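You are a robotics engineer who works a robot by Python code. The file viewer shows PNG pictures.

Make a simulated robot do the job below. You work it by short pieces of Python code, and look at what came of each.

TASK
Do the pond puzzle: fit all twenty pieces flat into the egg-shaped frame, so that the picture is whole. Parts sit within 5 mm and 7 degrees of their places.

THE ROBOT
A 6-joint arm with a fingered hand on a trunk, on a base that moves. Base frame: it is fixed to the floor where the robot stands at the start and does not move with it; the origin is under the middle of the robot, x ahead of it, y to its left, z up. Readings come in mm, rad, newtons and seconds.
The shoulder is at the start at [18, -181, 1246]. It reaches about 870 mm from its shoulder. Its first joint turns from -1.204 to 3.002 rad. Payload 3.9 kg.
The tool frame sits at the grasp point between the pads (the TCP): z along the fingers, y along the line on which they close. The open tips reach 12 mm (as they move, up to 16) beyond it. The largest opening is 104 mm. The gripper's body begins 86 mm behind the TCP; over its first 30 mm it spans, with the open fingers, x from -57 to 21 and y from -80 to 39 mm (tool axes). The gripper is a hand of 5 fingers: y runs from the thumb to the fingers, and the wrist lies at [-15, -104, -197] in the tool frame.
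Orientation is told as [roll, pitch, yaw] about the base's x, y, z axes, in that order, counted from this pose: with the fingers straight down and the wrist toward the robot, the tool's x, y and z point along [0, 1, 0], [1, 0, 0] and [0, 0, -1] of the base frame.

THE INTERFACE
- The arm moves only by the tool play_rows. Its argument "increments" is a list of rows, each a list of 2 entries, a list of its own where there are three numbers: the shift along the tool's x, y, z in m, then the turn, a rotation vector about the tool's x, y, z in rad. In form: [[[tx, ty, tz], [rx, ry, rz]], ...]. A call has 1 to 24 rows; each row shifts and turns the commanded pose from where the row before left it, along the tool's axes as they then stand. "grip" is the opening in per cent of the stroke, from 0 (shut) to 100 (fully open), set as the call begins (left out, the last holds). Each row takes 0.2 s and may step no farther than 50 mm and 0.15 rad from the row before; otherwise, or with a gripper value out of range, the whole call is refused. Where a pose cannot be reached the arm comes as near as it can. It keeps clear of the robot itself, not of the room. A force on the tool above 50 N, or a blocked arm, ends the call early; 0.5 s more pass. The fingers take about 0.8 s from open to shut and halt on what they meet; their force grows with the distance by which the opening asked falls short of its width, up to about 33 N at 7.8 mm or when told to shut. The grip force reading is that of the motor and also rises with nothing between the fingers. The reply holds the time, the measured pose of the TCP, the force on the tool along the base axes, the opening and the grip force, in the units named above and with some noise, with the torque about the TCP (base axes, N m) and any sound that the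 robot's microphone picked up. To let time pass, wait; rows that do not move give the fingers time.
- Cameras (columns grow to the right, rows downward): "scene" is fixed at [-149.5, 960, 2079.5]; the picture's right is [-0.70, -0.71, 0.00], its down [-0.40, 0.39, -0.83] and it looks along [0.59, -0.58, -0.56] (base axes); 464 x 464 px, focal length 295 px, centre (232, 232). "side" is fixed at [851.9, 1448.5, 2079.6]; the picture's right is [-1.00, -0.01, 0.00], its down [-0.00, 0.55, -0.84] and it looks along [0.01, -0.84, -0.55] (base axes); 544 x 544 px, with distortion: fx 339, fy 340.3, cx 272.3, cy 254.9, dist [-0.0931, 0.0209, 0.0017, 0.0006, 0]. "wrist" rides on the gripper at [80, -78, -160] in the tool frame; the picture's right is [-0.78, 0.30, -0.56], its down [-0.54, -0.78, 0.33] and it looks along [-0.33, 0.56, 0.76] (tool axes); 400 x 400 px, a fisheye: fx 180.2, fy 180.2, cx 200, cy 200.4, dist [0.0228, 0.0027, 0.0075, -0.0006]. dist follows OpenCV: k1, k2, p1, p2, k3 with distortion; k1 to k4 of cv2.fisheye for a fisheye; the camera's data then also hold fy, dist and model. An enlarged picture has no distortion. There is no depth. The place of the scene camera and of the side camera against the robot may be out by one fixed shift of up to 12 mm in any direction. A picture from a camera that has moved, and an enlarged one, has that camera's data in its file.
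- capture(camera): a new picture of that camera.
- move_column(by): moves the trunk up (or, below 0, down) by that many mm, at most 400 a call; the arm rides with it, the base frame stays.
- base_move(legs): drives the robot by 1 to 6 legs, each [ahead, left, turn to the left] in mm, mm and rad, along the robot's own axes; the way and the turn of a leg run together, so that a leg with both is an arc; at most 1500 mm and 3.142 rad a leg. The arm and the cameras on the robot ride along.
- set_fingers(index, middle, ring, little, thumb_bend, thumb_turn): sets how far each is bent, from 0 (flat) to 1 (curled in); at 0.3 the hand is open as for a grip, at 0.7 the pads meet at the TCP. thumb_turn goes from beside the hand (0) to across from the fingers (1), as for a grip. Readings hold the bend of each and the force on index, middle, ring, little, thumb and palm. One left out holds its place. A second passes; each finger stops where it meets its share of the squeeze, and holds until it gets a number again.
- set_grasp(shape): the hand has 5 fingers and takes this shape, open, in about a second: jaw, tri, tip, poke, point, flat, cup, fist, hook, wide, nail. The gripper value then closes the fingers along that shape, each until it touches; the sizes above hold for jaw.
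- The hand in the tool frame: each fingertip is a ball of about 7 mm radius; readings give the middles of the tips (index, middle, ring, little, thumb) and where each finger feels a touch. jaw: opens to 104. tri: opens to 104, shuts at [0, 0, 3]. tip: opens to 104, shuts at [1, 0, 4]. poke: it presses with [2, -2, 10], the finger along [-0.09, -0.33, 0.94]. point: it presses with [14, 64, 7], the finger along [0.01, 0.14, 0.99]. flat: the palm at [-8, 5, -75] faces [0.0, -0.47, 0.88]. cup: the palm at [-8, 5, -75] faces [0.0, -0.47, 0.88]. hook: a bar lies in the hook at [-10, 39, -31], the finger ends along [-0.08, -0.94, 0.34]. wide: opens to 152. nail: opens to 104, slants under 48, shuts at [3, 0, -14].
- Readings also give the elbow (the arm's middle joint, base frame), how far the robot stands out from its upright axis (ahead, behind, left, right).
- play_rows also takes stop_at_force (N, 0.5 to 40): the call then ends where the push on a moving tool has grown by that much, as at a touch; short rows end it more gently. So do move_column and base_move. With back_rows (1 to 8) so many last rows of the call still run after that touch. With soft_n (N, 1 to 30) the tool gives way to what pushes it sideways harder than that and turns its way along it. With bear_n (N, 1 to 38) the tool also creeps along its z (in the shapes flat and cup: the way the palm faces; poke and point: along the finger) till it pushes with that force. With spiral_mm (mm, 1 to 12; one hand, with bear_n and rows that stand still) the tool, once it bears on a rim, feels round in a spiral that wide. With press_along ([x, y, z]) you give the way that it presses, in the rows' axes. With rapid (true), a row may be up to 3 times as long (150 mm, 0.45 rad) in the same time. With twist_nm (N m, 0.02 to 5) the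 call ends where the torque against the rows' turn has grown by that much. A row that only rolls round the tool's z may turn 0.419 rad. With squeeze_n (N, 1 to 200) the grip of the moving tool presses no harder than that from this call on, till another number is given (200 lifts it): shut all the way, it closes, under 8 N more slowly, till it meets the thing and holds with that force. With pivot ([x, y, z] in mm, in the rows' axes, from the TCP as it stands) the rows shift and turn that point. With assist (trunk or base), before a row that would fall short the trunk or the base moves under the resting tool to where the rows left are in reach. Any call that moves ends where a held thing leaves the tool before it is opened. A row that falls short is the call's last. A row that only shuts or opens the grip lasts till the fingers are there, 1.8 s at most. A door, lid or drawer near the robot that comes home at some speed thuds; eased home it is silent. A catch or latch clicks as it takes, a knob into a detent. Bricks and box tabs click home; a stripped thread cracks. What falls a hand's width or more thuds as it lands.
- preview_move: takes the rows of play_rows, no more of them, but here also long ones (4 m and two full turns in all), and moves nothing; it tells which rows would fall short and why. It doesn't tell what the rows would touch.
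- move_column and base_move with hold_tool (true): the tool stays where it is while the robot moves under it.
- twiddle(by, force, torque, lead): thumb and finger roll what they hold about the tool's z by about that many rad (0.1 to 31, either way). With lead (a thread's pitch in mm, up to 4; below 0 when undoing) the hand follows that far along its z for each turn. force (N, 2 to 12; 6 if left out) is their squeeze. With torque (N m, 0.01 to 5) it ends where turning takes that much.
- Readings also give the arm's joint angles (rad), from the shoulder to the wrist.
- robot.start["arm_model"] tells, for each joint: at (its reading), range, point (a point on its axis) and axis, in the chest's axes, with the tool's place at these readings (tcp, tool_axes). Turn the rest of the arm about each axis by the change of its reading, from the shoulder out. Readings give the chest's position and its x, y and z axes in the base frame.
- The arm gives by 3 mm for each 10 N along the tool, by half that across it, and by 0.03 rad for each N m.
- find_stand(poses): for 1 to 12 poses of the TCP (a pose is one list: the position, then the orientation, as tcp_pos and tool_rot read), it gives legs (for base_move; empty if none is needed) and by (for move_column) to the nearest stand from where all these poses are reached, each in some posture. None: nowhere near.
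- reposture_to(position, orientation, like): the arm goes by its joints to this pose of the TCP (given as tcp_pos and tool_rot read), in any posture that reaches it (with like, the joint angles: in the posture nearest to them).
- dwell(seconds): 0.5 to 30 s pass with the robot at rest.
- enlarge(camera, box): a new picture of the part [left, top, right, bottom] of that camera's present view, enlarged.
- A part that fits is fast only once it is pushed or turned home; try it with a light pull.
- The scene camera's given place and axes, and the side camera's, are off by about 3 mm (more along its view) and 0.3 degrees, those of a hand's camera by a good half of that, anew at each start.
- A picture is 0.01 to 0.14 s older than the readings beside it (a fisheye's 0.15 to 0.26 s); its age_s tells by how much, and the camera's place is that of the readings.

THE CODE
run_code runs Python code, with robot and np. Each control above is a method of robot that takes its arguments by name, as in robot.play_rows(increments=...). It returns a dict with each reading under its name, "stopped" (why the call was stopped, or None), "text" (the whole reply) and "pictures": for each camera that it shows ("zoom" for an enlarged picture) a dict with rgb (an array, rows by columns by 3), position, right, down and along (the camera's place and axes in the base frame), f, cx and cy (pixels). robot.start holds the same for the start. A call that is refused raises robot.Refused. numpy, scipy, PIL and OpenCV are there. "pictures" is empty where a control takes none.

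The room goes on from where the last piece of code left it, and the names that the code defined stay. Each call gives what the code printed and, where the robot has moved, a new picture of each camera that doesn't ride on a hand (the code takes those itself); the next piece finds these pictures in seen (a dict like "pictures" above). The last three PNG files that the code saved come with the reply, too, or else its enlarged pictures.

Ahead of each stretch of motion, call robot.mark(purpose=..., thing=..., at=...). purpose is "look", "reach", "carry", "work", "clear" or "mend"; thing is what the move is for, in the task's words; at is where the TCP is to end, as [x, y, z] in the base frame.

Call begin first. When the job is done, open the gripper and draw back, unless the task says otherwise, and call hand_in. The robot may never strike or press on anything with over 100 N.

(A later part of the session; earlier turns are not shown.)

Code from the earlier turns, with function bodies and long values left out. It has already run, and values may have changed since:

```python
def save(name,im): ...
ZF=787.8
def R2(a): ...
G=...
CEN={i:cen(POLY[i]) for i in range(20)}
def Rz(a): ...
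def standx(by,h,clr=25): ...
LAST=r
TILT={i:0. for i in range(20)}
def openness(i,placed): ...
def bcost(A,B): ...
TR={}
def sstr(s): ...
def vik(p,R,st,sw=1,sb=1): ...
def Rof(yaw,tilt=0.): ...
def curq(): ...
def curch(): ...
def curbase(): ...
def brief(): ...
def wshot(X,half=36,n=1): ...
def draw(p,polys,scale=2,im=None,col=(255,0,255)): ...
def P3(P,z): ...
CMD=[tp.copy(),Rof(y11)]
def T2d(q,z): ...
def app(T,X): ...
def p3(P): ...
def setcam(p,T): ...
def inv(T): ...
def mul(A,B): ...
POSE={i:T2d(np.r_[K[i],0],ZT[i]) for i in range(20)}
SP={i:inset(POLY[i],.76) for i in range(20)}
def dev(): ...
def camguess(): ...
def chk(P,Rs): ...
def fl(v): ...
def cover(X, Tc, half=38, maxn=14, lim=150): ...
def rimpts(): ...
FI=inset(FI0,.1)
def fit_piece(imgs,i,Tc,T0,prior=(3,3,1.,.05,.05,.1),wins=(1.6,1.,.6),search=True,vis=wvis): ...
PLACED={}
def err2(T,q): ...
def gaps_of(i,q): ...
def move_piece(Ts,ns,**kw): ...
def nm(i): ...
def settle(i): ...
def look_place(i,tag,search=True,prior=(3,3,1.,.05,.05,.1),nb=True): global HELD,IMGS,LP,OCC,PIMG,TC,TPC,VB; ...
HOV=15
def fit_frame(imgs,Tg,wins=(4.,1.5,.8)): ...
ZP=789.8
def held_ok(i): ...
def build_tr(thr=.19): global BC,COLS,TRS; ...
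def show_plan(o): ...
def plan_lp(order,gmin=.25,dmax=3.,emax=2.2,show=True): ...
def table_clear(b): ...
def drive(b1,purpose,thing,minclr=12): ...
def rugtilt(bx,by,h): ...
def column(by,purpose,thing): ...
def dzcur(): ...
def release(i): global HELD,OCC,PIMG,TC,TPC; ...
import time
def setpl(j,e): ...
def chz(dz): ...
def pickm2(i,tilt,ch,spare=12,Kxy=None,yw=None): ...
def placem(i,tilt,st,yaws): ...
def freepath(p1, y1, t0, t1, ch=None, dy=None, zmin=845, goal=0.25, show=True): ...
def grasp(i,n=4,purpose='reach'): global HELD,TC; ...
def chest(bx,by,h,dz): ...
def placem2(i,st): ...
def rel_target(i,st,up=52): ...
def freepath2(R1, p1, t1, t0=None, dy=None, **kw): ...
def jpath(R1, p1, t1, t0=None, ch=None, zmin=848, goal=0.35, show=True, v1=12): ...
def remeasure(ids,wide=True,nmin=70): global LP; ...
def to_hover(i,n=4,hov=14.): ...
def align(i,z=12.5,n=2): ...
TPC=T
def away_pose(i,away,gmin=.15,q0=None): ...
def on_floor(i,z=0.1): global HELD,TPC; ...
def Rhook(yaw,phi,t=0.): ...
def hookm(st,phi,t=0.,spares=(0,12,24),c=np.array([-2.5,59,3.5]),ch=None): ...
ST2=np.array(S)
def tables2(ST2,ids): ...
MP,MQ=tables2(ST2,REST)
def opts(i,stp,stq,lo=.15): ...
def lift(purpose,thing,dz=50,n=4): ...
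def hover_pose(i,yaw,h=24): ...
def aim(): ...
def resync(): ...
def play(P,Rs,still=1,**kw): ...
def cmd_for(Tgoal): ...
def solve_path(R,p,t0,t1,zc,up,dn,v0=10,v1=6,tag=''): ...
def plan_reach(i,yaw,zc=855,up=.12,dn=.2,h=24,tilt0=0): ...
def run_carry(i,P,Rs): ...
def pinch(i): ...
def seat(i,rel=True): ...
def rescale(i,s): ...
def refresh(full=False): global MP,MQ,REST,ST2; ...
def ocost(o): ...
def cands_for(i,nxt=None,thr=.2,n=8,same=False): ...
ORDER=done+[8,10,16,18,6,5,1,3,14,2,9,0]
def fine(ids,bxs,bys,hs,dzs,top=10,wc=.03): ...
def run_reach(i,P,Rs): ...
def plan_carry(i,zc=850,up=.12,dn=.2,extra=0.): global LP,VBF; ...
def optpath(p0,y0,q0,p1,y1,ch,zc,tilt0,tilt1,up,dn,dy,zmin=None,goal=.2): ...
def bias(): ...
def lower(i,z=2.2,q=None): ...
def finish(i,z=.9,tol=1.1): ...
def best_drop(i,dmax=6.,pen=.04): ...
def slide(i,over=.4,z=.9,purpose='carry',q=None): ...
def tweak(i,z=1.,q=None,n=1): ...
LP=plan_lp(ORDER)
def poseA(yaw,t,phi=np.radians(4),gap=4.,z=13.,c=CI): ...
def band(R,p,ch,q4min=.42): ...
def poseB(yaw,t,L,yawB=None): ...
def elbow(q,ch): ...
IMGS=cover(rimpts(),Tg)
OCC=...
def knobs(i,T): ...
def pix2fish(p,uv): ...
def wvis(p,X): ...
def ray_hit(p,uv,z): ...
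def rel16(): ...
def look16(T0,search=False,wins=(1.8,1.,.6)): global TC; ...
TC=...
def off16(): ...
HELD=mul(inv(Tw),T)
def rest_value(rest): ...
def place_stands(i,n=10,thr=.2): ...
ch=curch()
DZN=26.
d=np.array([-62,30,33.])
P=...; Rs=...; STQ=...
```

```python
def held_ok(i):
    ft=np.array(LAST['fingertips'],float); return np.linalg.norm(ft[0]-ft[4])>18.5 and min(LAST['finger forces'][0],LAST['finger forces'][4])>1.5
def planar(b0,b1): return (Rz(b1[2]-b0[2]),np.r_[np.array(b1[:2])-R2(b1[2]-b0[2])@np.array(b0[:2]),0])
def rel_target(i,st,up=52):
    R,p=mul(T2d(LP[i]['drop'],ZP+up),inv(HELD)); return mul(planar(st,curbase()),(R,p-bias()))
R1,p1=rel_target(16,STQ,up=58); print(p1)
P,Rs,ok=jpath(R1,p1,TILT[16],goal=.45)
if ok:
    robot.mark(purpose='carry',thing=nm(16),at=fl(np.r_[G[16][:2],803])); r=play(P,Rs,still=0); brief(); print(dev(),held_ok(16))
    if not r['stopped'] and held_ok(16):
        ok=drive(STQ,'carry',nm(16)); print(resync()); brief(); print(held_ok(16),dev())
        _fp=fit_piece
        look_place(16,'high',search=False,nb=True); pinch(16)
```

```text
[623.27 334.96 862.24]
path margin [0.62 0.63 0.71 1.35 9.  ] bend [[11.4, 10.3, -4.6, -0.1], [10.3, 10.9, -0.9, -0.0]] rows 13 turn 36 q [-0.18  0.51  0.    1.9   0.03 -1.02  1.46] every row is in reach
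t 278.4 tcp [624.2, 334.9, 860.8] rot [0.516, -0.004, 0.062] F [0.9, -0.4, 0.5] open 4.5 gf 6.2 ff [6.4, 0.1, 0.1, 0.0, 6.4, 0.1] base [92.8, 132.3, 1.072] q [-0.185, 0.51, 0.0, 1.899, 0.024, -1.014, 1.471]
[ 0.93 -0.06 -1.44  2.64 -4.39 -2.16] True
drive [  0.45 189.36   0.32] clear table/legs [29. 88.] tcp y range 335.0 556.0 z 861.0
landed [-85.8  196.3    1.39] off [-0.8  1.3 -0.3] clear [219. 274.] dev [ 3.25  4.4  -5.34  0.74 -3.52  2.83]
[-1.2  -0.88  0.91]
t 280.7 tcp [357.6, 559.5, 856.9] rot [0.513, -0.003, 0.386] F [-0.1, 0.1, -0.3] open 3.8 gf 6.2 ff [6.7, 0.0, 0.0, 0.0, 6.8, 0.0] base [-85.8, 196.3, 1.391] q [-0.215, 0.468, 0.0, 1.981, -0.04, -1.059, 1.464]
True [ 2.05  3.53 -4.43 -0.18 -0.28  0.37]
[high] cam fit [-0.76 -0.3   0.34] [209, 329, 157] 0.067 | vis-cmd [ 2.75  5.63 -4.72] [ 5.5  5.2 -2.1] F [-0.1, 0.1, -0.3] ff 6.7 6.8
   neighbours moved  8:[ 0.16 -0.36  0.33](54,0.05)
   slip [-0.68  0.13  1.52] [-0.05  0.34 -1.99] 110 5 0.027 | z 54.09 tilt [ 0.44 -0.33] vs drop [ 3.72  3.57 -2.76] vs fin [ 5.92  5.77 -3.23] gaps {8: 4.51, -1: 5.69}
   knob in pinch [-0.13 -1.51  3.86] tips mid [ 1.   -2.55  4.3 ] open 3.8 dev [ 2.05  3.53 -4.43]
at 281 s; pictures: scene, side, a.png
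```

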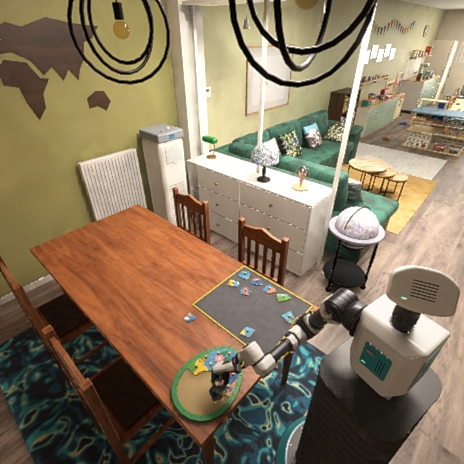

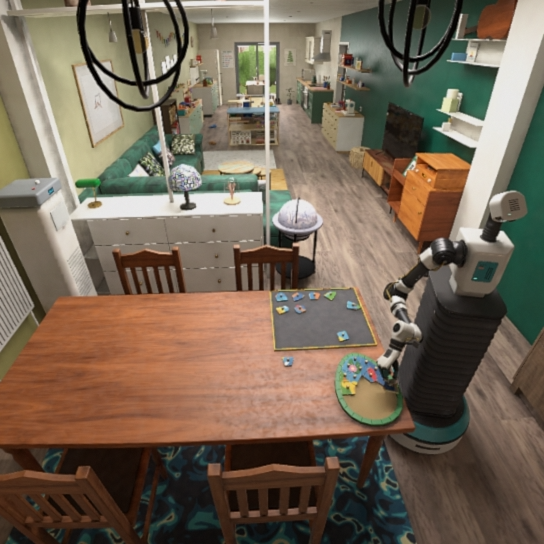

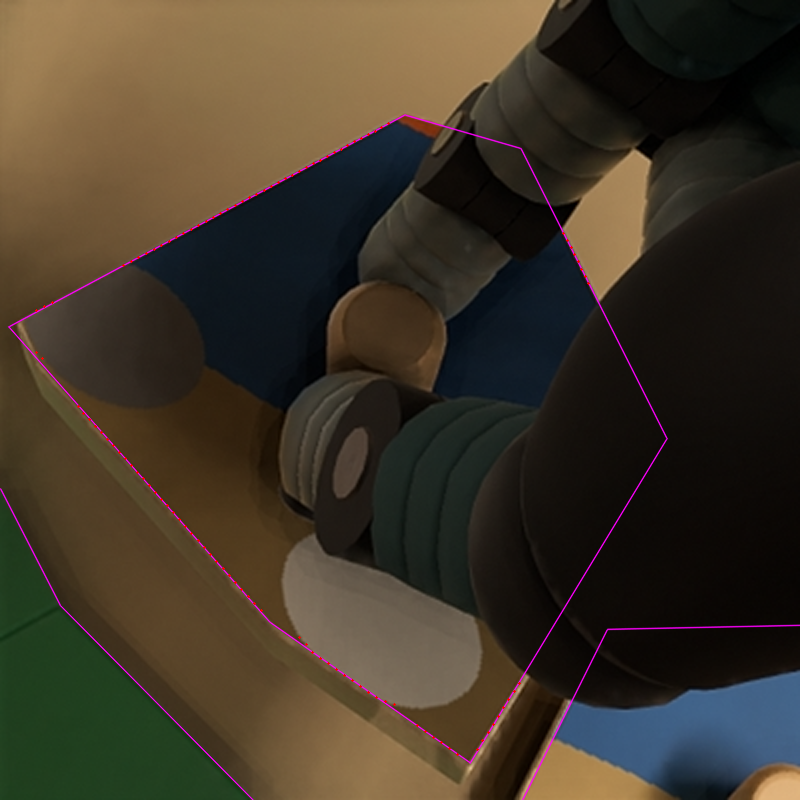

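```python
_look=look_place
def look_place(i,tag,search=True,prior=(3,3,1.,.05,.05,.1),nb=True): return _look(i,tag,search=False if i==16 else search,prior=prior,nb=nb)
q=LP[16]['fin']+[4.3,4.3,0]; print(gaps_of(16,q))
Ts=[T2d(q,ZP+20),T2d(q,ZP+4.)]; print(chk(np.array([cmd_for(t)[1] for t in Ts]),np.array([cmd_for(t)[0] for t in Ts]))[:40])
robot.mark(purpose='carry',thing=nm(16),at=fl(cmd_for(Ts[-1])[1])); r=move_piece(Ts,[3,2],stop_at_force=3); look_place(16,'down'); pinch(16); brief(); print(gaps_of(16,LP[16]['fin']),LP[16]['fin']-G[16])
```

```text
{8: 3.76, -1: 3.05}
every row is in reach
fingertips at the 
[down] cam fit [-1.32 -0.51  0.94] [217, 472, 194] 0.072 | vis-cmd [ 0.77  3.53 -0.9 ] [ 6.3  4.1 -0.8] F [-0.8, -0.3, -1.0] ff 6.7 6.7
   neighbours moved  8:none
   slip [ 0.45 -0.08 -0.8 ] [ 0.12 -0.71  1.75] 108 5 0.03 | z 7.02 tilt [-0.78 -0.2 ] vs drop [ 0.6  -0.06  2.29] vs fin [2.8  2.14 1.83] gaps {8: 1.29, -1: 1.45}
   knob in pinch [-0.73 -1.25  4.44] tips mid [ 1.   -2.55  4.3 ] open 3.9 dev [ 0.63  1.73 -1.25]
t 284.3 tcp [354.5, 556.4, 810.0] rot [0.505, -0.011, 0.441] F [-0.8, -0.3, -1.0] open 3.9 gf 6.0 ff [6.7, 0.0, 0.1, 0.1, 6.7, 0.0] base [-85.7, 196.2, 1.391] q [-0.227, 0.414, 0.0, 1.854, -0.056, -0.899, 1.393]
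{8: 0.26, -1: 0.25} [ 0.73 -0.46 -0.02]
at 284 s; pictures: scene, side, a.png
```

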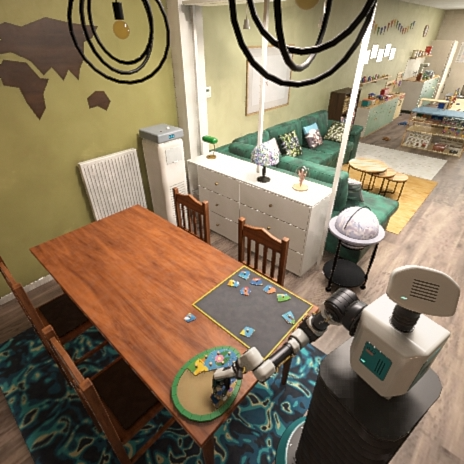

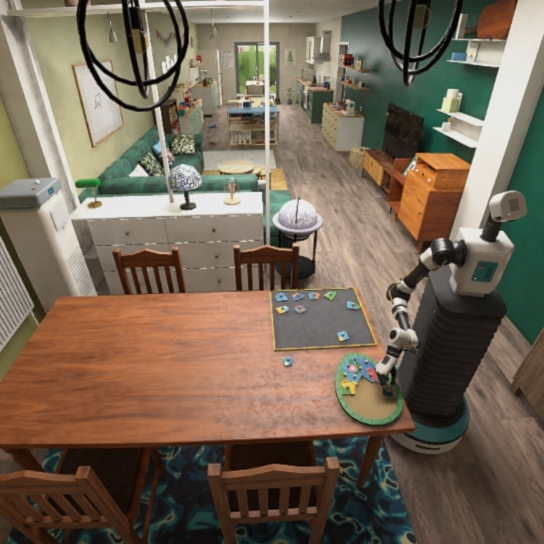

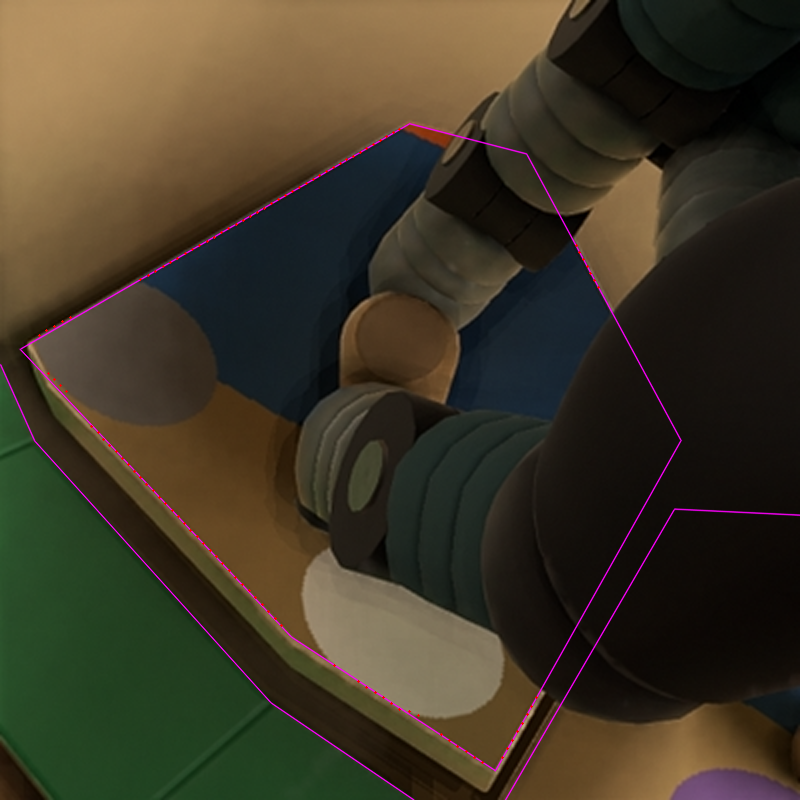

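```python
f=LP[16]['fin']; Ts=[T2d(f+[2.5,2.1,0],ZP+3.),T2d(f+[.8,.6,0],ZP+1.6),T2d(f+[-.5,-.3,0],ZP+1.1)]
robot.mark(purpose='carry',thing=nm(16),at=fl(cmd_for(Ts[-1])[1])); r=move_piece(Ts,[1,1,1],stop_at_force=2.5); look_place(16,'slid'); pinch(16); brief()
```

```text
[slid] cam fit [-0.15  2.22  1.42] [262, 490, 205] 0.073 | vis-cmd [ 1.13  4.13 -0.06] [ 6.8  6.6 -4.5] F [-1.2, -0.1, 0.1] ff 6.4 6.6
   neighbours moved  8:none
   slip [0.04 0.1  0.25] [ 0.25 -0.19  0.96] 105 5 0.018 | z 2.19 tilt [-0.04 -0.27] vs drop [-2.33 -1.79  1.22] vs fin [-0.13  0.41  0.76] gaps {8: 0.74, -1: -0.34}
   knob in pinch [-0.57 -1.22  4.25] tips mid [ 1.6 -2.1  4.3] open 3.8 dev [-0.14 -0.53 -0.81]
t 285.2 tcp [350.6, 551.7, 804.5] rot [0.507, 0.007, 0.408] F [-1.2, -0.1, 0.1] open 3.8 gf 6.1 ff [6.4, 0.0, 0.0, 0.0, 6.6, 0.0] base [-85.7, 196.2, 1.391] q [-0.227, 0.389, 0.0, 1.848, -0.082, -0.911, 1.422]
at 285 s; pictures: scene, side, a.png
```

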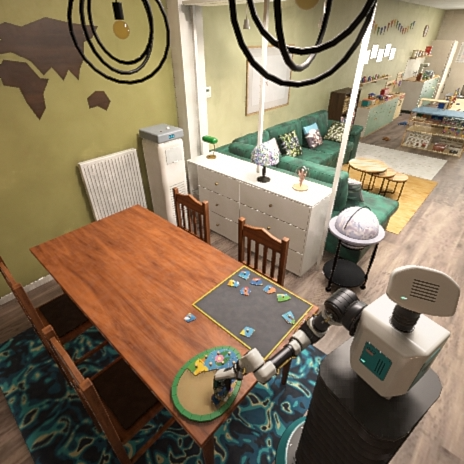

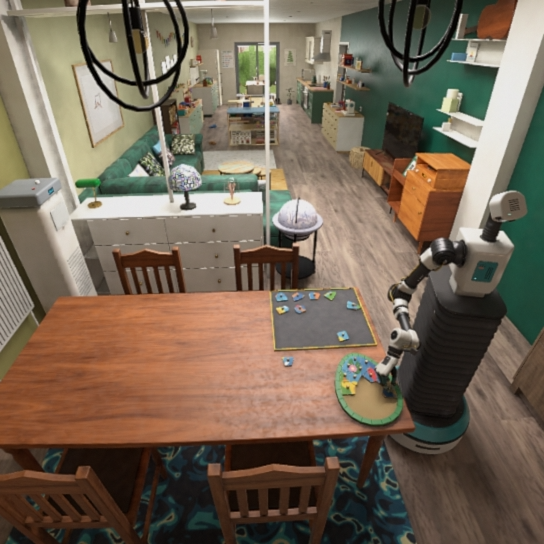

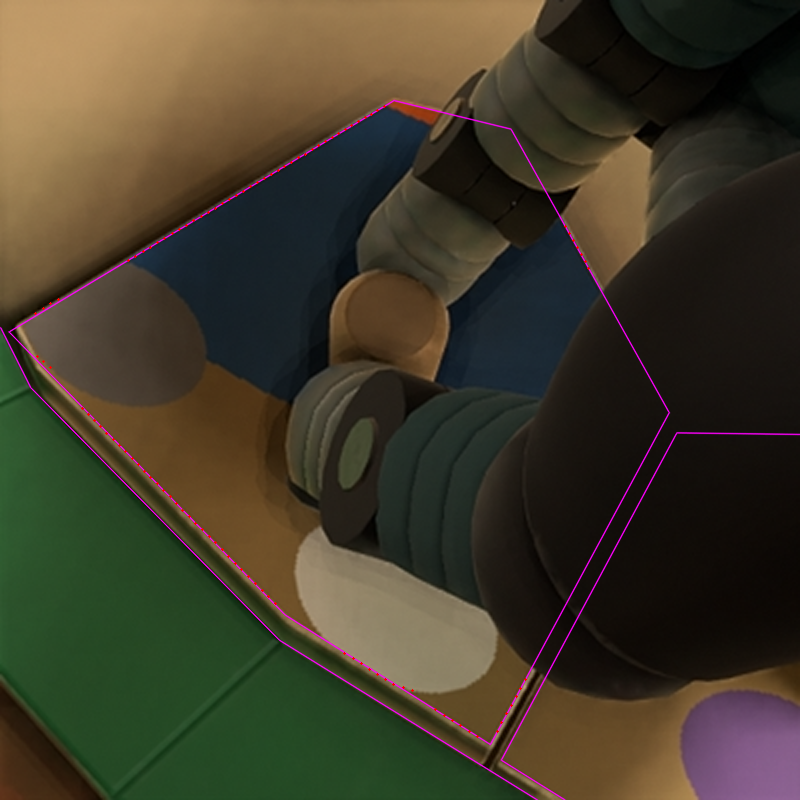

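```python
q=G[16]+[-.3,-.6,0]; ok=tweak(16,z=.9,q=q); print(ok,err2(TPC,G[16]),LAST['contact_force'])
if held_ok(16) and TPC[1][2]-ZP<3 and np.abs(err2(TPC,G[16])).max()<1.6: release(16)
brief()
```

```text
[tweak] cam fit [-1.1   2.27  1.5 ] [265, 555, 234] 0.065 | vis-cmd [0.86 3.83 0.76] [11.1  4.9 -6.8] F [0.4, 1.1, -0.6] ff 6.9 6.3
   neighbours moved  8:none
   slip [ 0.34  0.55 -0.19] [ 0.5  -0.24  1.25] 102 5 0.016 | z 1.53 tilt [-0.32 -0.75] vs drop [-3.13 -2.02  2.5 ] vs fin [-0.93  0.18  2.03] gaps {8: 0.02, -1: -1.6}
   knob in pinch [-0.39 -0.76  4.56] tips mid [ 1.3 -1.4  4. ] open 3.8 dev [ 0.55 -0.85 -0.12]
True [-0.2  -0.28  1.11] [0.4, 1.1, -0.6]
[open] cam fit [-1.84  1.57  1.48] [254, 555, 234] 0.07 | vis-cmd [-0.06  3.03  0.69] [11.2  5.5 -6.4] F [-0.7, -0.2, 0.9] ff 0.1 0.0
   neighbours moved  8:none
   slip [ 0.47 -0.13  1.56] [-0.09  0.5  -0.47] 79 3 0.019 | z 1.49 tilt [0.54 0.08] vs drop [-3.59 -2.96  2.06] vs fin [-1.39 -0.76  1.59] gaps {8: -0.59, -1: -1.56}
placed 16 vs nominal [-0.33 -0.68  0.47] {8: -0.02, -1: -1.31}
t 287.3 tcp [350.2, 550.8, 803.9] rot [0.507, 0.007, 0.408] F [-0.7, -0.2, 0.9] open 29.6 gf 0.1 ff [0.1, 0.0, 0.0, 0.1, 0.0, 0.0] base [-85.7, 196.2, 1.391] q [-0.232, 0.387, 0.0, 1.852, -0.086, -0.911, 1.424]
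at 287 s; pictures: scene, side, a.png
```

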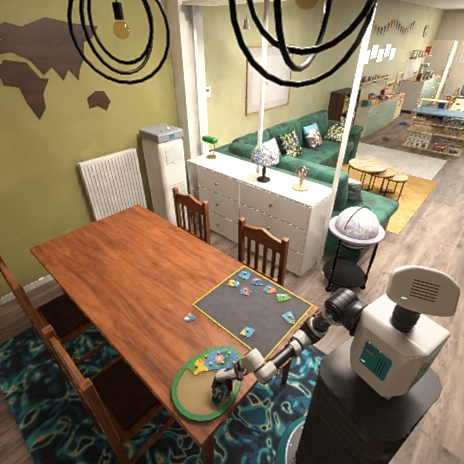

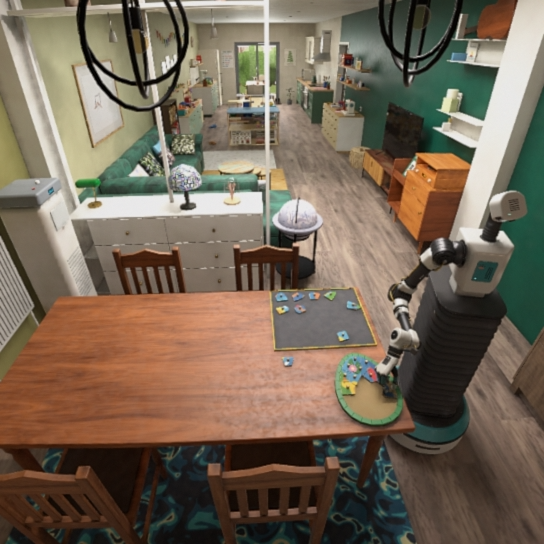

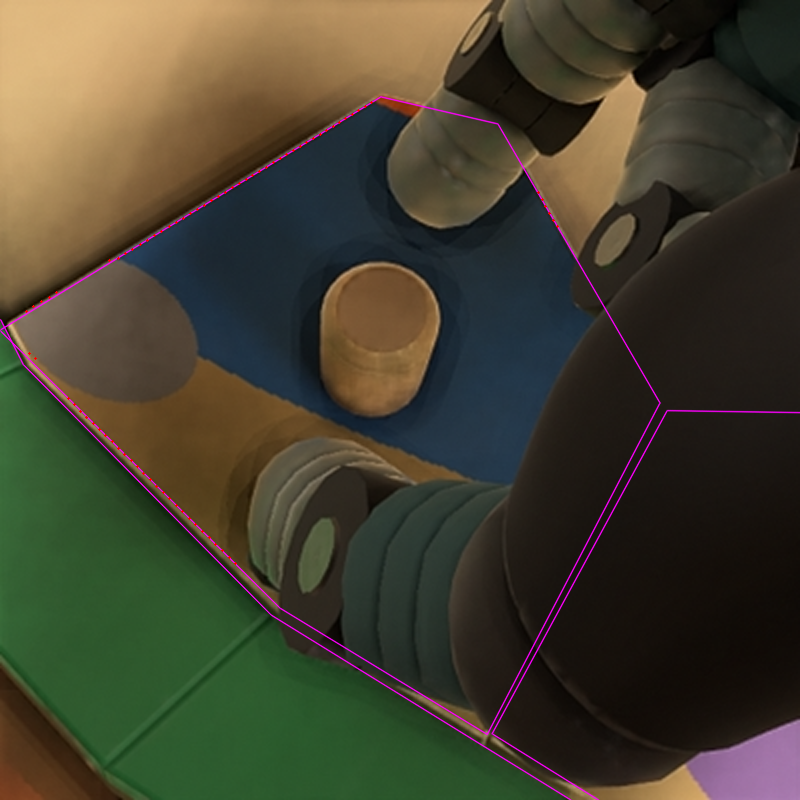

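```python
SP[16]=CEN[16]+(SP[16]-CEN[16])*1.006; settle(16); LP=plan_lp(ORDER)
refresh(); done=[i for i in ORDER if i in PLACED]
cands_for(18,n=8)
for o in ([18,6,5,1,3,14,2,9,0],[1,18,6,5,3,14,2,9,0],[18,6,1,5,3,14,2,9,0],[6,18,5,1,3,14,2,9,0],[18,5,6,1,3,14,2,9,0],[18,6,5,3,14,1,2,9,0],[18,6,5,3,1,14,2,9,0],[18,6,5,1,2,14,3,9,0],[18,6,5,1,3,2,14,9,0],[3,18,6,5,1,14,2,9,0],[18,6,5,3,14,9,1,2,0],[18,6,5,3,14,9,2,1,0]):
    s=set(PLACED); op=[]
    for i in o: op.append(round(float(openness(i,s)),2)); s.add(i)
    print(o,round(float(ocost(o)),1),op,end=' '); plan_lp(done+o)
```

```text
placed 16 vs nominal [-0.2  -0.88  0.5 ] {8: -0.44, -1: -1.36}
clearances {18: 2.0, 6: 1.28, 5: 1.51, 1: 1.6, 3: 1.45, 14: 2.0, 2: 1.22, 9: 1.67, 0: 1.12} slack 0.0
18 ( 103  150  80   26)          =           0.34 30 56 0.57
6          =           (  39   50  65   26) 0.2 170 -41 0.03
5          =           ( -27  150  65   26) 0.27 10 -37 0.19
1          =           ( -95  200  65   26) 0.19 -60 23 0.54
3 ( -36  300  65   75)          =           0.2 -130 -130 0.46
14          =                    =           0.33 170 -106 0.63
2 (  93  160  67   75)          =           0.27 150 0 0.0
9 (  81  200  50   75) (  81  200  50  -80) 0.23 -60 -168 0.0
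0          =           (  57  250  93  -80) 0.32 -80 -102 0.0
16.53 ( 103  150  80   26) = 0.31 30 rug 138 138
17.07 (  46  150  80   26) = 0.4 20 rug 81 81
17.15 (  43  200  80   26) = 0.42 0 rug 81 81
17.3 (  40  250  80   26) = 0.36 -20 rug 81 81
17.35 (  27  250  65   26) = 0.34 20 rug 81 81
17.36 (  84  250  65   26) = 0.43 60 rug 138 138
17.43 ( 101  161  81   26) = 0.31 30 rug 136 136
17.46 (  24  300  65   26) = 0.36 10 rug 81 81
[18, 6, 5, 1, 3, 14, 2, 9, 0] 16.3 [0.57, 0.03, 0.19, 0.54, 0.46, 0.63, 0.0, 0.0, 0.0] clearances {18: 2.0, 6: 1.28, 5: 1.51, 1: 1.6, 3: 1.45, 14: 2.0, 2: 1.22, 9: 1.67, 0: 1.12} slack 0.0
[1, 18, 6, 5, 3, 14, 2, 9, 0] 17.5 [0.54, 0.57, 0.03, 0.19, 0.46, 0.63, 0.0, 0.0, 0.0] clearances {1: 1.6, 18: 2.0, 6: 1.28, 5: 1.51, 3: 1.45, 14: 2.0, 2: 1.22, 9: 1.67, 0: 1.12} slack 0.0
[18, 6, 1, 5, 3, 14, 2, 9, 0] 16.4 [0.57, 0.03, 0.54, 0.19, 0.46, 0.63, 0.0, 0.0, 0.0] clearances {18: 2.0, 6: 1.28, 1: 1.6, 5: 1.51, 3: 1.45, 14: 2.0, 2: 1.22, 9: 1.67, 0: 1.12} slack 0.0
[6, 18, 5, 1, 3, 14, 2, 9, 0] 16.3 [0.42, 0.01, 0.19, 0.54, 0.46, 0.63, 0.0, 0.0, 0.0] clearances {6: 1.64, 18: 1.22, 5: 1.5, 1: 1.6, 3: 1.47, 14: 2.0, 2: 1.2, 9: 1.69, 0: 1.14} slack 0.0
[18, 5, 6, 1, 3, 14, 2, 9, 0] 17.3 [0.57, 0.66, 0.0, 0.54, 0.46, 0.63, 0.0, 0.0, 0.0] clearances {18: 2.0, 5: 2.0, 6: 0.85, 1: 1.6, 3: 1.26, 14: 2.0, 2: 1.42, 9: 1.5, 0: 0.9} slack 0.0
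[18, 6, 5, 3, 14, 1, 2, 9, 0] 17.2 [0.57, 0.03, 0.19, 0.46, 0.63, 0.54, 0.0, 0.0, 0.0] clearances {18: 2.0, 6: 1.28, 5: 1.51, 3: 1.45, 14: 2.0, 1: 1.6, 2: 1.22, 9: 1.67, 0: 1.12} slack 0.0
[18, 6, 5, 3, 1, 14, 2, 9, 0] 16.6 [0.57, 0.03, 0.19, 0.46, 0.54, 0.63, 0.0, 0.0, 0.0] clearances {18: 2.0, 6: 1.28, 5: 1.51, 3: 1.45, 1: 1.6, 14: 2.0, 2: 1.22, 9: 1.67, 0: 1.12} slack 0.0
[18, 6, 5, 1, 2, 14, 3, 9, 0] 16.5 [0.57, 0.03, 0.19, 0.54, 0.1, 0.77, 0.0, 0.0, 0.0] clearances {18: 1.96, 6: 1.28, 5: 1.5, 1: 1.58, 2: 1.2, 14: 2.0, 3: 0.73, 9: 1.81, 0: 0.8} slack 0.0
[18, 6, 5, 1, 3, 2, 14, 9, 0] 16.3 [0.57, 0.03, 0.19, 0.54, 0.46, 0.1, 0.0, 0.0, 0.0] clearances {18: 2.0, 6: 1.29, 5: 1.56, 1: 1.6, 3: 1.36, 2: 1.5, 14: 1.54, 9: 1.6, 0: 0.98} slack 0.0
[3, 18, 6, 5, 1, 14, 2, 9, 0] 16.8 [0.46, 0.57, 0.03, 0.19, 0.54, 0.63, 0.0, 0.0, 0.0] clearances {3: 2.0, 18: 1.93, 6: 1.28, 5: 0.89, 1: 1.57, 14: 2.0, 2: 1.22, 9: 1.6, 0: 0.94} slack 0.0
[18, 6, 5, 3, 14, 9, 1, 2, 0] 16.0 [0.57, 0.03, 0.19, 0.46, 0.63, 0.0, 0.54, 0.0, 0.0] clearances {18: 2.0, 6: 1.28, 5: 1.51, 3: 1.45, 14: 2.0, 9: 1.67, 1: 1.6, 2: 1.22, 0: 1.12} slack 0.0
[18, 6, 5, 3, 14, 9, 2, 1, 0] 17.1 [0.57, 0.03, 0.19, 0.46, 0.63, 0.0, 0.17, 0.0, 0.0] clearances {18: 2.0, 6: 1.29, 5: 1.57, 3: 1.34, 14: 2.0, 9: 1.6, 2: 1.86, 1: 1.15, 0: 0.98} slack 0.0
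at 287 s; pictures: none, as the robot has not moved
```

```python
t0=time.time()
SS=np.array([(bx,by,np.radians(h),dz) for h in (50,58,66,74,82,90) for by in (0,50,100,150,200,250,300) for bx in [standx(by,np.radians(h),c) for c in (32,70,110,150,190,230,270)] for dz in (26,85,-40) if table_clear((bx,by,np.radians(h)))[1]>55 and abs(rugtilt(bx,by,np.radians(h))[1])>20]); print(len(SS))
REST=[i for i in ORDER if i not in PLACED]
mp,mq=tables2(SS,REST); print(time.time()-t0)
both_=np.minimum(mp,mq).max(2)[REST]; print(REST)
for n_,i in enumerate(REST): k=both_[n_].argmax(); print(i,sstr(SS[k]),both_[:,k].round(2))
cnt=(both_>.24).sum(0)+both_.clip(0,.4).sum(0)*.2
for k in np.argsort(-cnt)[:14]: print(sstr(SS[k]),both_[:,k].round(2))
```

```text
708
57.23208785057068
[18, 6, 5, 1, 3, 14, 2, 9, 0]
18 (  20  150  74  -40) [ 0.5  -0.2  -0.67 -0.38 -1.11  0.08 -0.16 -1.17 -1.18]
6 ( 101  100  74   26) [ 0.32  0.23 -0.46 -0.14 -1.12  0.16 -1.08 -0.06 -1.1 ]
5 (  63    0  66  -40) [-1.08  0.22  0.2  -1.1  -1.18  0.04 -1.18 -2.13 -2.13]
1 (  90  100  58  -40) [ 0.01 -0.13 -0.24  0.15 -1.19  0.02 -1.15 -0.48 -1.11]
3 ( -36  300  66   85) [-2.13 -0.08 -2.13 -2.13  0.26  0.34  0.11 -0.15 -2.13]
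14 (-107  150  66   26) [-2.13 -0.02 -2.13  0.04 -1.03  0.5  -0.1  -1.16 -2.13]
2 (  49  150  58   26) [-1.05 -0.81  0.12 -0.41 -1.11  0.08  0.24 -1.03 -2.13]
9 (-120  300  58   85) [-2.13 -1.17 -2.13 -2.13 -1.16  0.14 -0.12  0.2  -2.13]
0 (  84  200  58  -40) [ 0.1  -0.14 -0.28 -0.49 -1.26 -0.19 -1.11 -1.1   0.11]
(  66   50  74  -40) [ 0.4   0.16 -0.12 -0.1  -1.27  0.33 -1.18 -1.09 -1.15]
(  75   50  82   26) [ 0.27  0.09 -0.13 -0.15 -1.11  0.4  -1.   -1.08 -2.13]
(  60  150  74   26) [ 0.4  -0.04 -0.36 -0.35 -1.01  0.32 -0.04 -1.06 -1.19]
(  79  150  90   85) [ 0.39  0.08 -0.16 -0.08 -0.33  0.25 -0.13 -0.17 -1.18]
( 107  150  82   85) [ 0.35 -0.04 -0.2  -0.36 -0.4   0.36 -0.05 -0.04 -1.1 ]
( -36  300  66   85) [-2.13 -0.08 -2.13 -2.13  0.26  0.34  0.11 -0.15 -2.13]
(  69  150  82   85) [ 0.25  0.04  0.02 -0.35 -0.3   0.4  -0.19 -0.13 -2.13]
(  54  250  74   85) [ 0.33 -0.17 -0.03 -0.14  0.01  0.34 -0.35 -0.31 -1.19]
(  72  100  82   26) [ 0.42 -0.07 -0.1  -0.18 -0.94  0.27 -0.39 -1.06 -1.2 ]
(  66  200  82   85) [ 0.37 -0.    0.01 -0.2  -0.2   0.28 -0.12 -0.24 -1.19]
( 110  100  82   85) [ 0.28 -0.02 -0.17 -0.22 -0.46  0.29 -0.14  0.09 -2.13]
(  82  100  90   85) [ 0.26 -0.04 -0.13 -0.13 -0.4   0.39 -0.05 -0.09 -2.13]
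(  92  250  74   85) [ 0.38 -0.01 -0.14 -0.09 -0.2   0.27 -0.05 -0.26 -1.07]
(  45  300  66   85) [ 0.27 -0.29 -1.07 -0.58 -0.01  0.31 -0.13 -0.39 -2.13]
at 287 s; pictures: none, as the robot has not moved
```

```python
keep=(np.maximum(mp[REST].max((0,2)),mq[REST].max((0,2)))>.2)
ST2=np.r_[SS[keep],ST2]; MP=np.concatenate([mp[:,keep],MP],1); MQ=np.concatenate([mq[:,keep],MQ],1); print(len(ST2))
t0=time.time(); build_tr(); print(time.time()-t0)
for o in ([18,6,5,1,3,14,2,9,0],[18,6,5,3,14,9,1,2,0],[18,6,1,5,3,14,2,9,0],[18,6,5,3,14,1,2,9,0],[18,6,5,1,3,14,9,2,0]):
    print(o,round(float(ocost(o)),1)); show_plan(o)
```

```text
1196
20.030902862548828
[18, 6, 5, 1, 3, 14, 2, 9, 0] 15.1
18 ( 101  100  74   26)          =           0.32 70 56 0.57
6          =           (  55   50  58   26) 0.25 160 -41 0.03
5          =           ( -68  100  58   26) 0.23 50 -37 0.19
1          =           (-154  200  58   26) 0.22 -30 23 0.54
3          =           ( -33  250  66   26) 0.24 -120 -130 0.46
14          =                    =           0.32 -180 -106 0.63
2 (  54  150  66   26)          =           0.21 150 0 0.0
9 (  54  150  66   85) ( 107  150  82   85) 0.2 -70 -168 0.0
0          =           ( 114  200  90   85) 0.21 -80 -102 0.0
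[18, 6, 5, 3, 14, 9, 1, 2, 0] 15.5
18 ( 101  100  74   26)          =           0.32 70 56 0.57
6          =           (  52  100  58   26) 0.26 -180 -41 0.03
5          =           ( -71  150  58   26) 0.26 20 -37 0.19
3          =           ( -71  150  58  -40) 0.2 170 -130 0.46
14          =                    =           0.3 140 -106 0.63
9 ( -71  150  58   85) ( -71  150  58  -40) 0.28 -150 -168 0.0
1 ( -71  150  58   26) (-150  200  66   26) 0.3 -50 23 0.54
2 (  54  150  66   26)          =           0.21 150 0 0.0
0          =           (  51  350  93   26) 0.2 -60 -102 0.0
[18, 6, 1, 5, 3, 14, 2, 9, 0] 15.3
18 ( 101  100  74   26)          =           0.32 70 56 0.57
6          =           (  63    0  66   26) 0.24 150 -41 0.03
1          =           (  17  100  66   26) 0.22 100 23 0.54
5          =           ( -98  250  65   75) 0.28 -10 -37 0.19
3          =           ( -98  250  65   26) 0.22 -130 -130 0.46
14          =                    =           0.36 160 -106 0.63
2 (  54  150  66   26)          =           0.21 150 0 0.0
9 (  54  150  66   85) ( 107  150  82   85) 0.2 -70 -168 0.0
0          =           ( 114  200  90   85) 0.21 -80 -102 0.0
[18, 6, 5, 3, 14, 1, 2, 9, 0] 15.2
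18 ( 101  100  74   26)          =           0.32 70 56 0.57
6          =           (  52  100  58   26) 0.26 -180 -41 0.03
5          =           ( -71  150  58   26) 0.26 20 -37 0.19
3          =           ( -27  150  65   26) 0.2 170 -130 0.46
14          =                    =           0.26 160 -106 0.63
1          =           ( -95  200  65   26) 0.19 -60 23 0.54
2 (  54  150  66   26)          =           0.21 150 0 0.0
9 (  54  150  66   85) ( 107  150  82   85) 0.2 -70 -168 0.0
0          =           ( 114  200  90   85) 0.21 -80 -102 0.0
[18, 6, 5, 1, 3, 14, 9, 2, 0] 15.2
18 ( 101  100  74   26)          =           0.32 70 56 0.57
6          =           (  52  100  58   26) 0.26 -180 -41 0.03
5          =           ( -27  150  65   26) 0.33 10 -37 0.19
1          =           ( -95  200  65   26) 0.19 -60 23 0.54
3 ( -82  300  50   26)          =           0.21 -140 -130 0.46
14          =           (-116  200  50   26) 0.29 140 -106 0.63
9          =           (  54  150  66   26) 0.22 -170 -168 0.0
2          =                    =           0.21 150 0 0.0
0          =           (  51  350  93   26) 0.2 -60 -102 0.0
at 287 s; pictures: none, as the robot has not moved
```

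```python
r=lift('clear',nm(16),dz=50); brief()
def survey(ids,**kw):
    global TC,IMGS,OCC
    Tg=camguess(); IMGS=cover(rimpts(),Tg); TC,d,n,rs=fit_frame(IMGS,Tg); print('cam',d[:3],n,round(rs,3)); OCC=[(j,POSE[j]) for j in PLACED]; remeasure(ids,**kw)
survey([16,8,10],wide=False)
p=setcam(wshot(POSE[16][1],50,2),TC); save('a.png',draw(p,[app(POSE[j],p3(SP[j])) for j in PLACED]+[P3(FI,ZF-.5)],2))
h=np.radians(74); st=(standx(100,h,33),100,h); print(st,table_clear(st))
ok=drive(st,'reach',nm(18)); print(resync()); brief(); print(dev())
print(opts(18,curch(),curch(),.25)); print(opts(6,curch(),curch()))
```

```text
t 288.6 tcp [347.2, 552.5, 852.1] rot [0.502, 0.006, 0.414] F [-0.4, 0.1, 0.2] open 29.6 gf 0.0 ff [0.0, 0.1, 0.1, 0.1, 0.1, 0.0] base [-85.7, 196.2, 1.391] q [-0.234, 0.459, 0.0, 1.998, -0.03, -1.059, 1.433]
cam [0.42 0.6  1.78] [160, 348, 162] 0.057
16 moved [-0.08  0.1  -0.04] 120 0.055 vs nominal [-0.28 -0.77  0.46] {8: -0.3, -1: -1.44}
8 no fit (array([ 0.01, -0.15,  0.14]), 39, np.float64(0.053))
10 unseen
clearances {18: 2.0, 6: 1.35, 5: 1.55, 1: 1.6, 3: 1.45, 14: 2.0, 2: 1.23, 9: 1.66, 0: 1.11} slack 0.0
(np.float64(100.18224371721575), 100, np.float64(1.2915436464758039)) (np.float64(33.0), np.float64(64.79526184759055))
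drive [ -51.41 -202.98   -0.1 ] clear table/legs [33. 65.] tcp y range 412.0 552.0 z 852.0
landed [ 99.7 102.1   1.3] off [-0.48  2.1   0.71] clear [34. 66.] dev [ -2.5   -7.76   1.88   1.16  -2.31 -11.89]
[-1.97  6.73  0.15]
t 291.2 tcp [562.0, 410.7, 855.9] rot [0.504, 0.006, 0.314] F [-0.4, -0.3, -0.6] open 29.6 gf 0.0 ff [0.1, 0.1, 0.0, 0.1, 0.0, 0.1] base [99.7, 102.1, 1.304] q [-0.208, 0.504, 0.0, 1.92, 0.035, -1.012, 1.445]
[-4.47 -1.03  2.02 -2.08  0.15  2.74]
[(55, 0.6, 0.26), (60, 0.56, 0.29), (65, 0.51, 0.32), (70, 0.43, 0.35), (75, 0.27, 0.38)]
[(-180, 0.25, 0.18), (-175, 0.24, 0.22), (-170, 0.21, 0.26), (-165, 0.16, 0.29)]
at 291 s; pictures: scene, side, a.png
```

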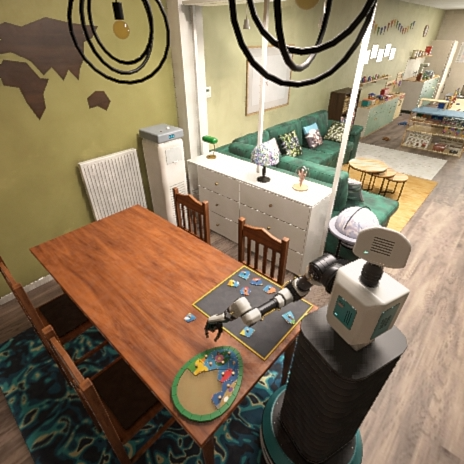

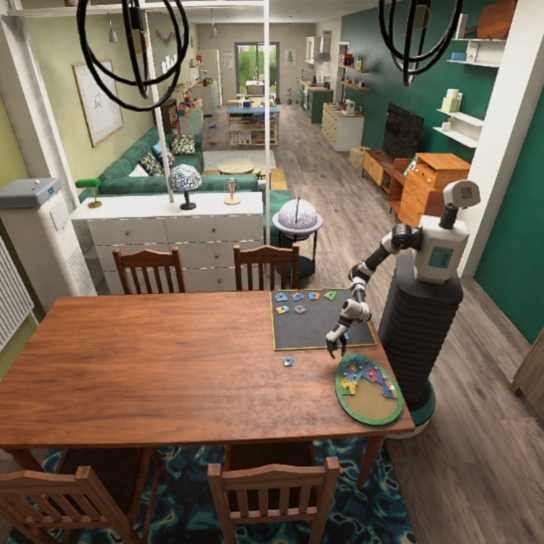

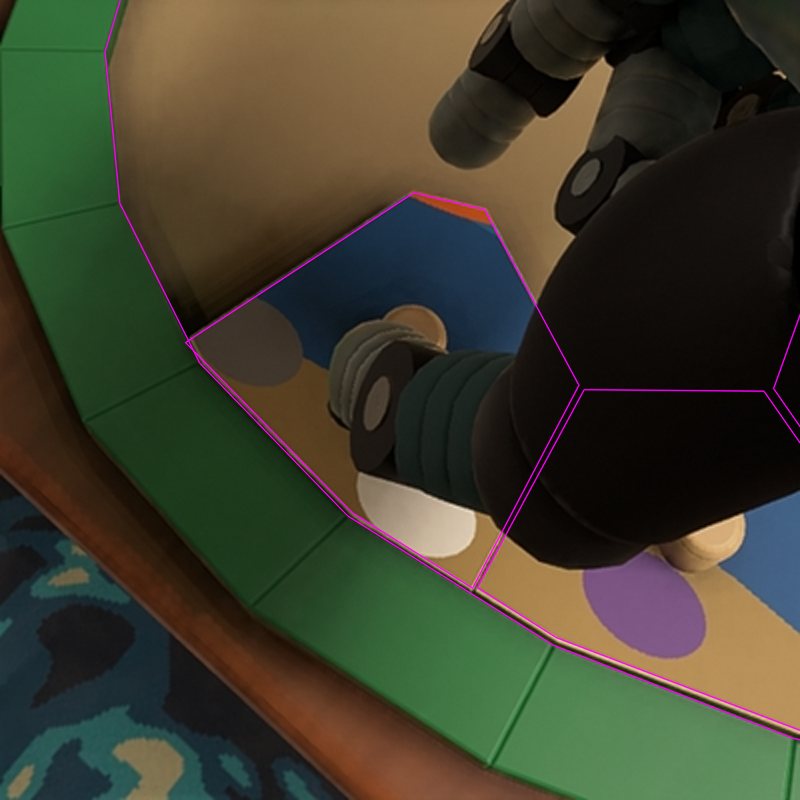

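```python
print(vik(np.r_[G[18][:2],803],Rof(np.radians(65)+G[18][2]),curch()))
P,Rs,ok=plan_reach(18,np.radians(65),up=.02,tilt0=np.radians(29)); print(P.round()[::2])
if ok and run_reach(18,P,Rs):
    ok=grasp(18); print(ok,dev())
    if ok: P,Rs,ok=plan_carry(18); print(P.round()[::2])
```

```text
(array([ 0.3 ,  0.28,  0.  ,  1.5 ,  0.77, -1.35, -0.82]), array([0.66, 1.25, 0.33, 1.27, 9.  ]))
reach 18 yaw 65 margin [0.62 0.59 0.7  1.35] turn 47 0 0 rows 11 len 236.0 q [ 0.38  0.78  0.    0.94  0.95 -0.87 -0.36] every row is in reach
[[582. 409. 854.]
 [638. 401. 855.]
 [703. 392. 855.]
 [764. 383. 854.]
 [788. 380. 835.]
 [788. 380. 819.]]
t 294.8 tcp [789.7, 379.0, 820.3] rot [-0.002, -0.004, 1.128] F [-0.6, 0.9, 0.1] open 29.6 gf 0.1 ff [0.1, 0.1, 0.1, 0.0, 0.0, 0.0] base [99.7, 102.2, 1.304] q [0.333, 0.798, 0.0, 1.0, 0.944, -0.862, -0.302]
dev [ 1.25 -0.55  1.3   2.77 -3.51 -6.47]
[hover 18] ids [18] cam fit [-2.32 -0.39 -0.04] bias [0.] vis-cmd [-0.01  0.22  1.25] knob in tool [ 0.15  0.94 39.35] shape change 0.26 scale 0.9991
   before closing: knob off the pinch (across, along, down) [-1.79 -1.77  0.3 ] tips [-0.3 21.2  3.1] [ -0.2 -21.9   2.5]
   before closing: knob off the pinch (across, along, down) [ 0.01 -0.64 -0.31] tips [-0.3 21.2  3.1] [ -0.2 -21.9   2.5]
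t 299.3 tcp [789.8, 379.9, 794.7] rot [-0.009, -0.005, 1.128] F [0.1, -0.4, 0.6] open 8.6 gf 5.5 ff [5.3, 0.0, 0.1, 0.0, 5.3, 0.0] base [99.7, 102.2, 1.304] q [0.393, 0.749, 0.0, 0.873, 0.941, -0.813, -0.398]
tips [0.6, 11.7, 3.8] [-0.3, -10.7, 2.5] touch [[2.2, 6.9, 3.9], None, None, None, [0.5, -5.0, 2.3]]
   in hand: moved [0.14 3.1  0.92] [-1.03 -0.31 -0.52] 99 0.009 knob at pinch height [1.53 1.35 2.27]
True [ -0.49   0.91   2.54   0.69 -10.27  -6.49]
clearances {18: 2.0, 6: 1.44, 5: 1.56, 1: 1.6, 3: 1.43, 14: 2.0, 2: 1.24, 9: 1.65, 0: 1.11} slack 0.0
carry 18 margin [0.58 0.5  0.36 1.27] turn 56 0 0 rows 15 len 403.0 q [ 0.29  0.3   0.    1.56  0.78 -1.38 -0.79] every row is in reach
[[790. 379. 806.]
 [759. 391. 838.]
 [684. 419. 849.]
 [604. 449. 850.]
 [528. 477. 850.]
 [473. 498. 847.]
 [454. 505. 829.]
 [454. 505. 817.]]
at 299 s; pictures: scene, side, c.png, b.png
```

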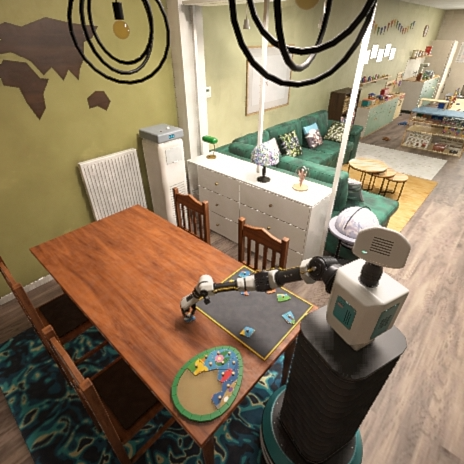

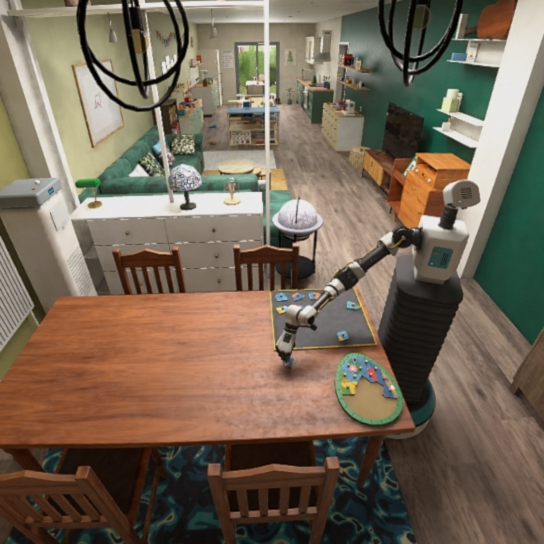

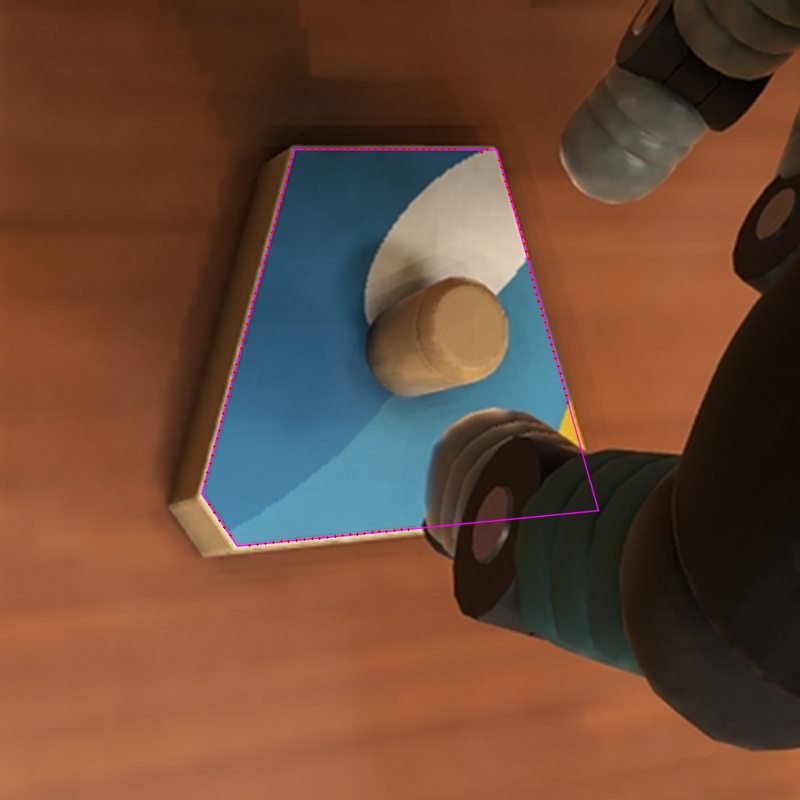

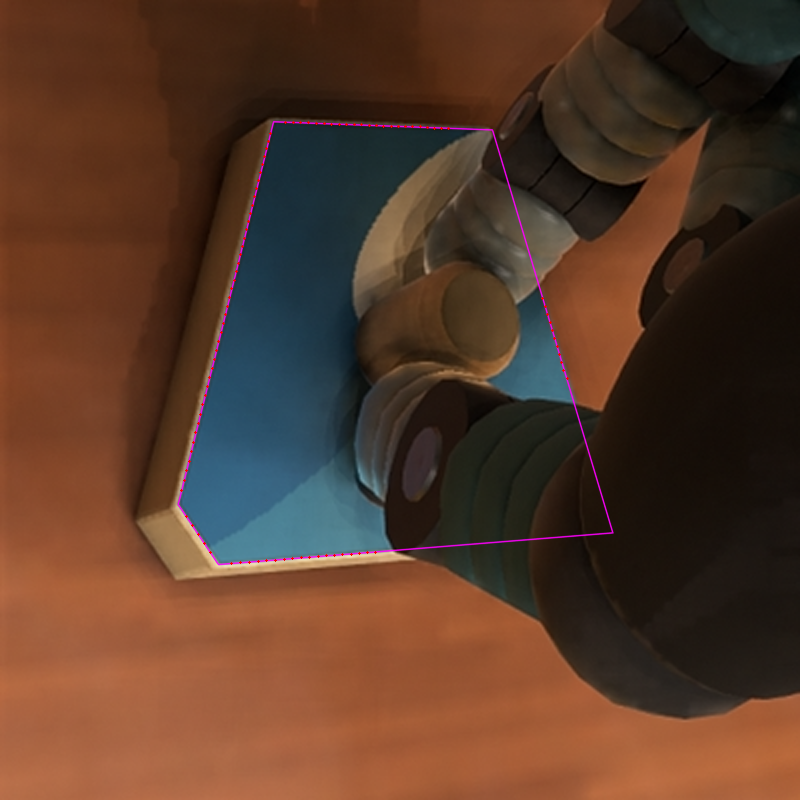

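```python
LP[18]['drop']=best_drop(18,dmax=4.5)
R,p=mul(T2d(LP[18]['drop'],ZP+HOV),inv(HELD)); P,Rs,ok=solve_path(R,p-bias(),0.,0.,850,.12,.2,tag='carry 18'); QD=LP[18]['drop'].copy()
if ok: run_carry(18,P,Rs); print(err2(TPC,QD),gaps_of(18,QD),gaps_of(18,LP[18]['fin']),LAST['fingertips'][0],LAST['fingertips'][4])
```

```text
drop [-0.89  3.92  0.  ] {10: 3.01, 13: 4.86, 19: 3.0}
carry 18 margin [0.58 0.5  0.35 1.28] turn 56 0 0 rows 15 len 403.0 q [ 0.29  0.3   0.    1.55  0.78 -1.38 -0.79] every row is in reach
t 303.7 tcp [453.4, 506.1, 817.8] rot [0.007, -0.021, 2.106] F [-0.3, 0.2, 1.3] open 9.5 gf 5.8 ff [5.4, 0.0, 0.0, 0.0, 5.4, 0.0] base [99.7, 102.2, 1.304] q [0.281, 0.309, 0.0, 1.566, 0.806, -1.368, -0.785]
dev [-0.2  -0.35  1.26  0.42  3.91 -5.4 ]
[hover] cam fit [-0.45  0.39  1.77] [35, 393, 175] 0.033 | vis-cmd [0.7  2.09 2.32] [-2.9  7.2 -7.5] F [-0.3, 0.2, 1.3] ff 5.4 5.4
   neighbours moved  11:unseen 7:[0.1  0.22 0.02](166,0.03) 12:[-0.02  0.06  0.02](170,0.10) 15:none 4:[0.24 0.41 0.14](110,0.05) 13:[-0.13  0.17  0.18](167,0.09) 19:[-0.13  0.29  0.04](148,0.07) 17:none 8:none 10:[-0.06  0.1  -0.06](166,0.04) 16:[-0.28  0.31 -0.1 ](184,0.06)
   slip [ 0.01 -0.37  0.19] [-0.46 -0.37  0.02] 99 5 0.008 | z 17.73 tilt [0.04 0.62] vs drop [ 0.08  0.51 -0.28] vs fin [-0.65  2.71 -0.28] gaps {10: 2.27, 13: 3.71, 19: 2.06}
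   knob in pinch [1.72 1.13 2.08] tips mid [0.3 0.3 3. ] open 9.5 dev [-0.2  -0.35  1.26]
[ 0.13 -1.   -0.41] {10: 2.97, 13: 4.71, 19: 2.76} {10: 1.12, 13: 0.96, 19: 0.25} [0.9, 11.3, 3.5] [-0.3, -10.7, 2.5]
at 304 s; pictures: scene, side, a.png
```

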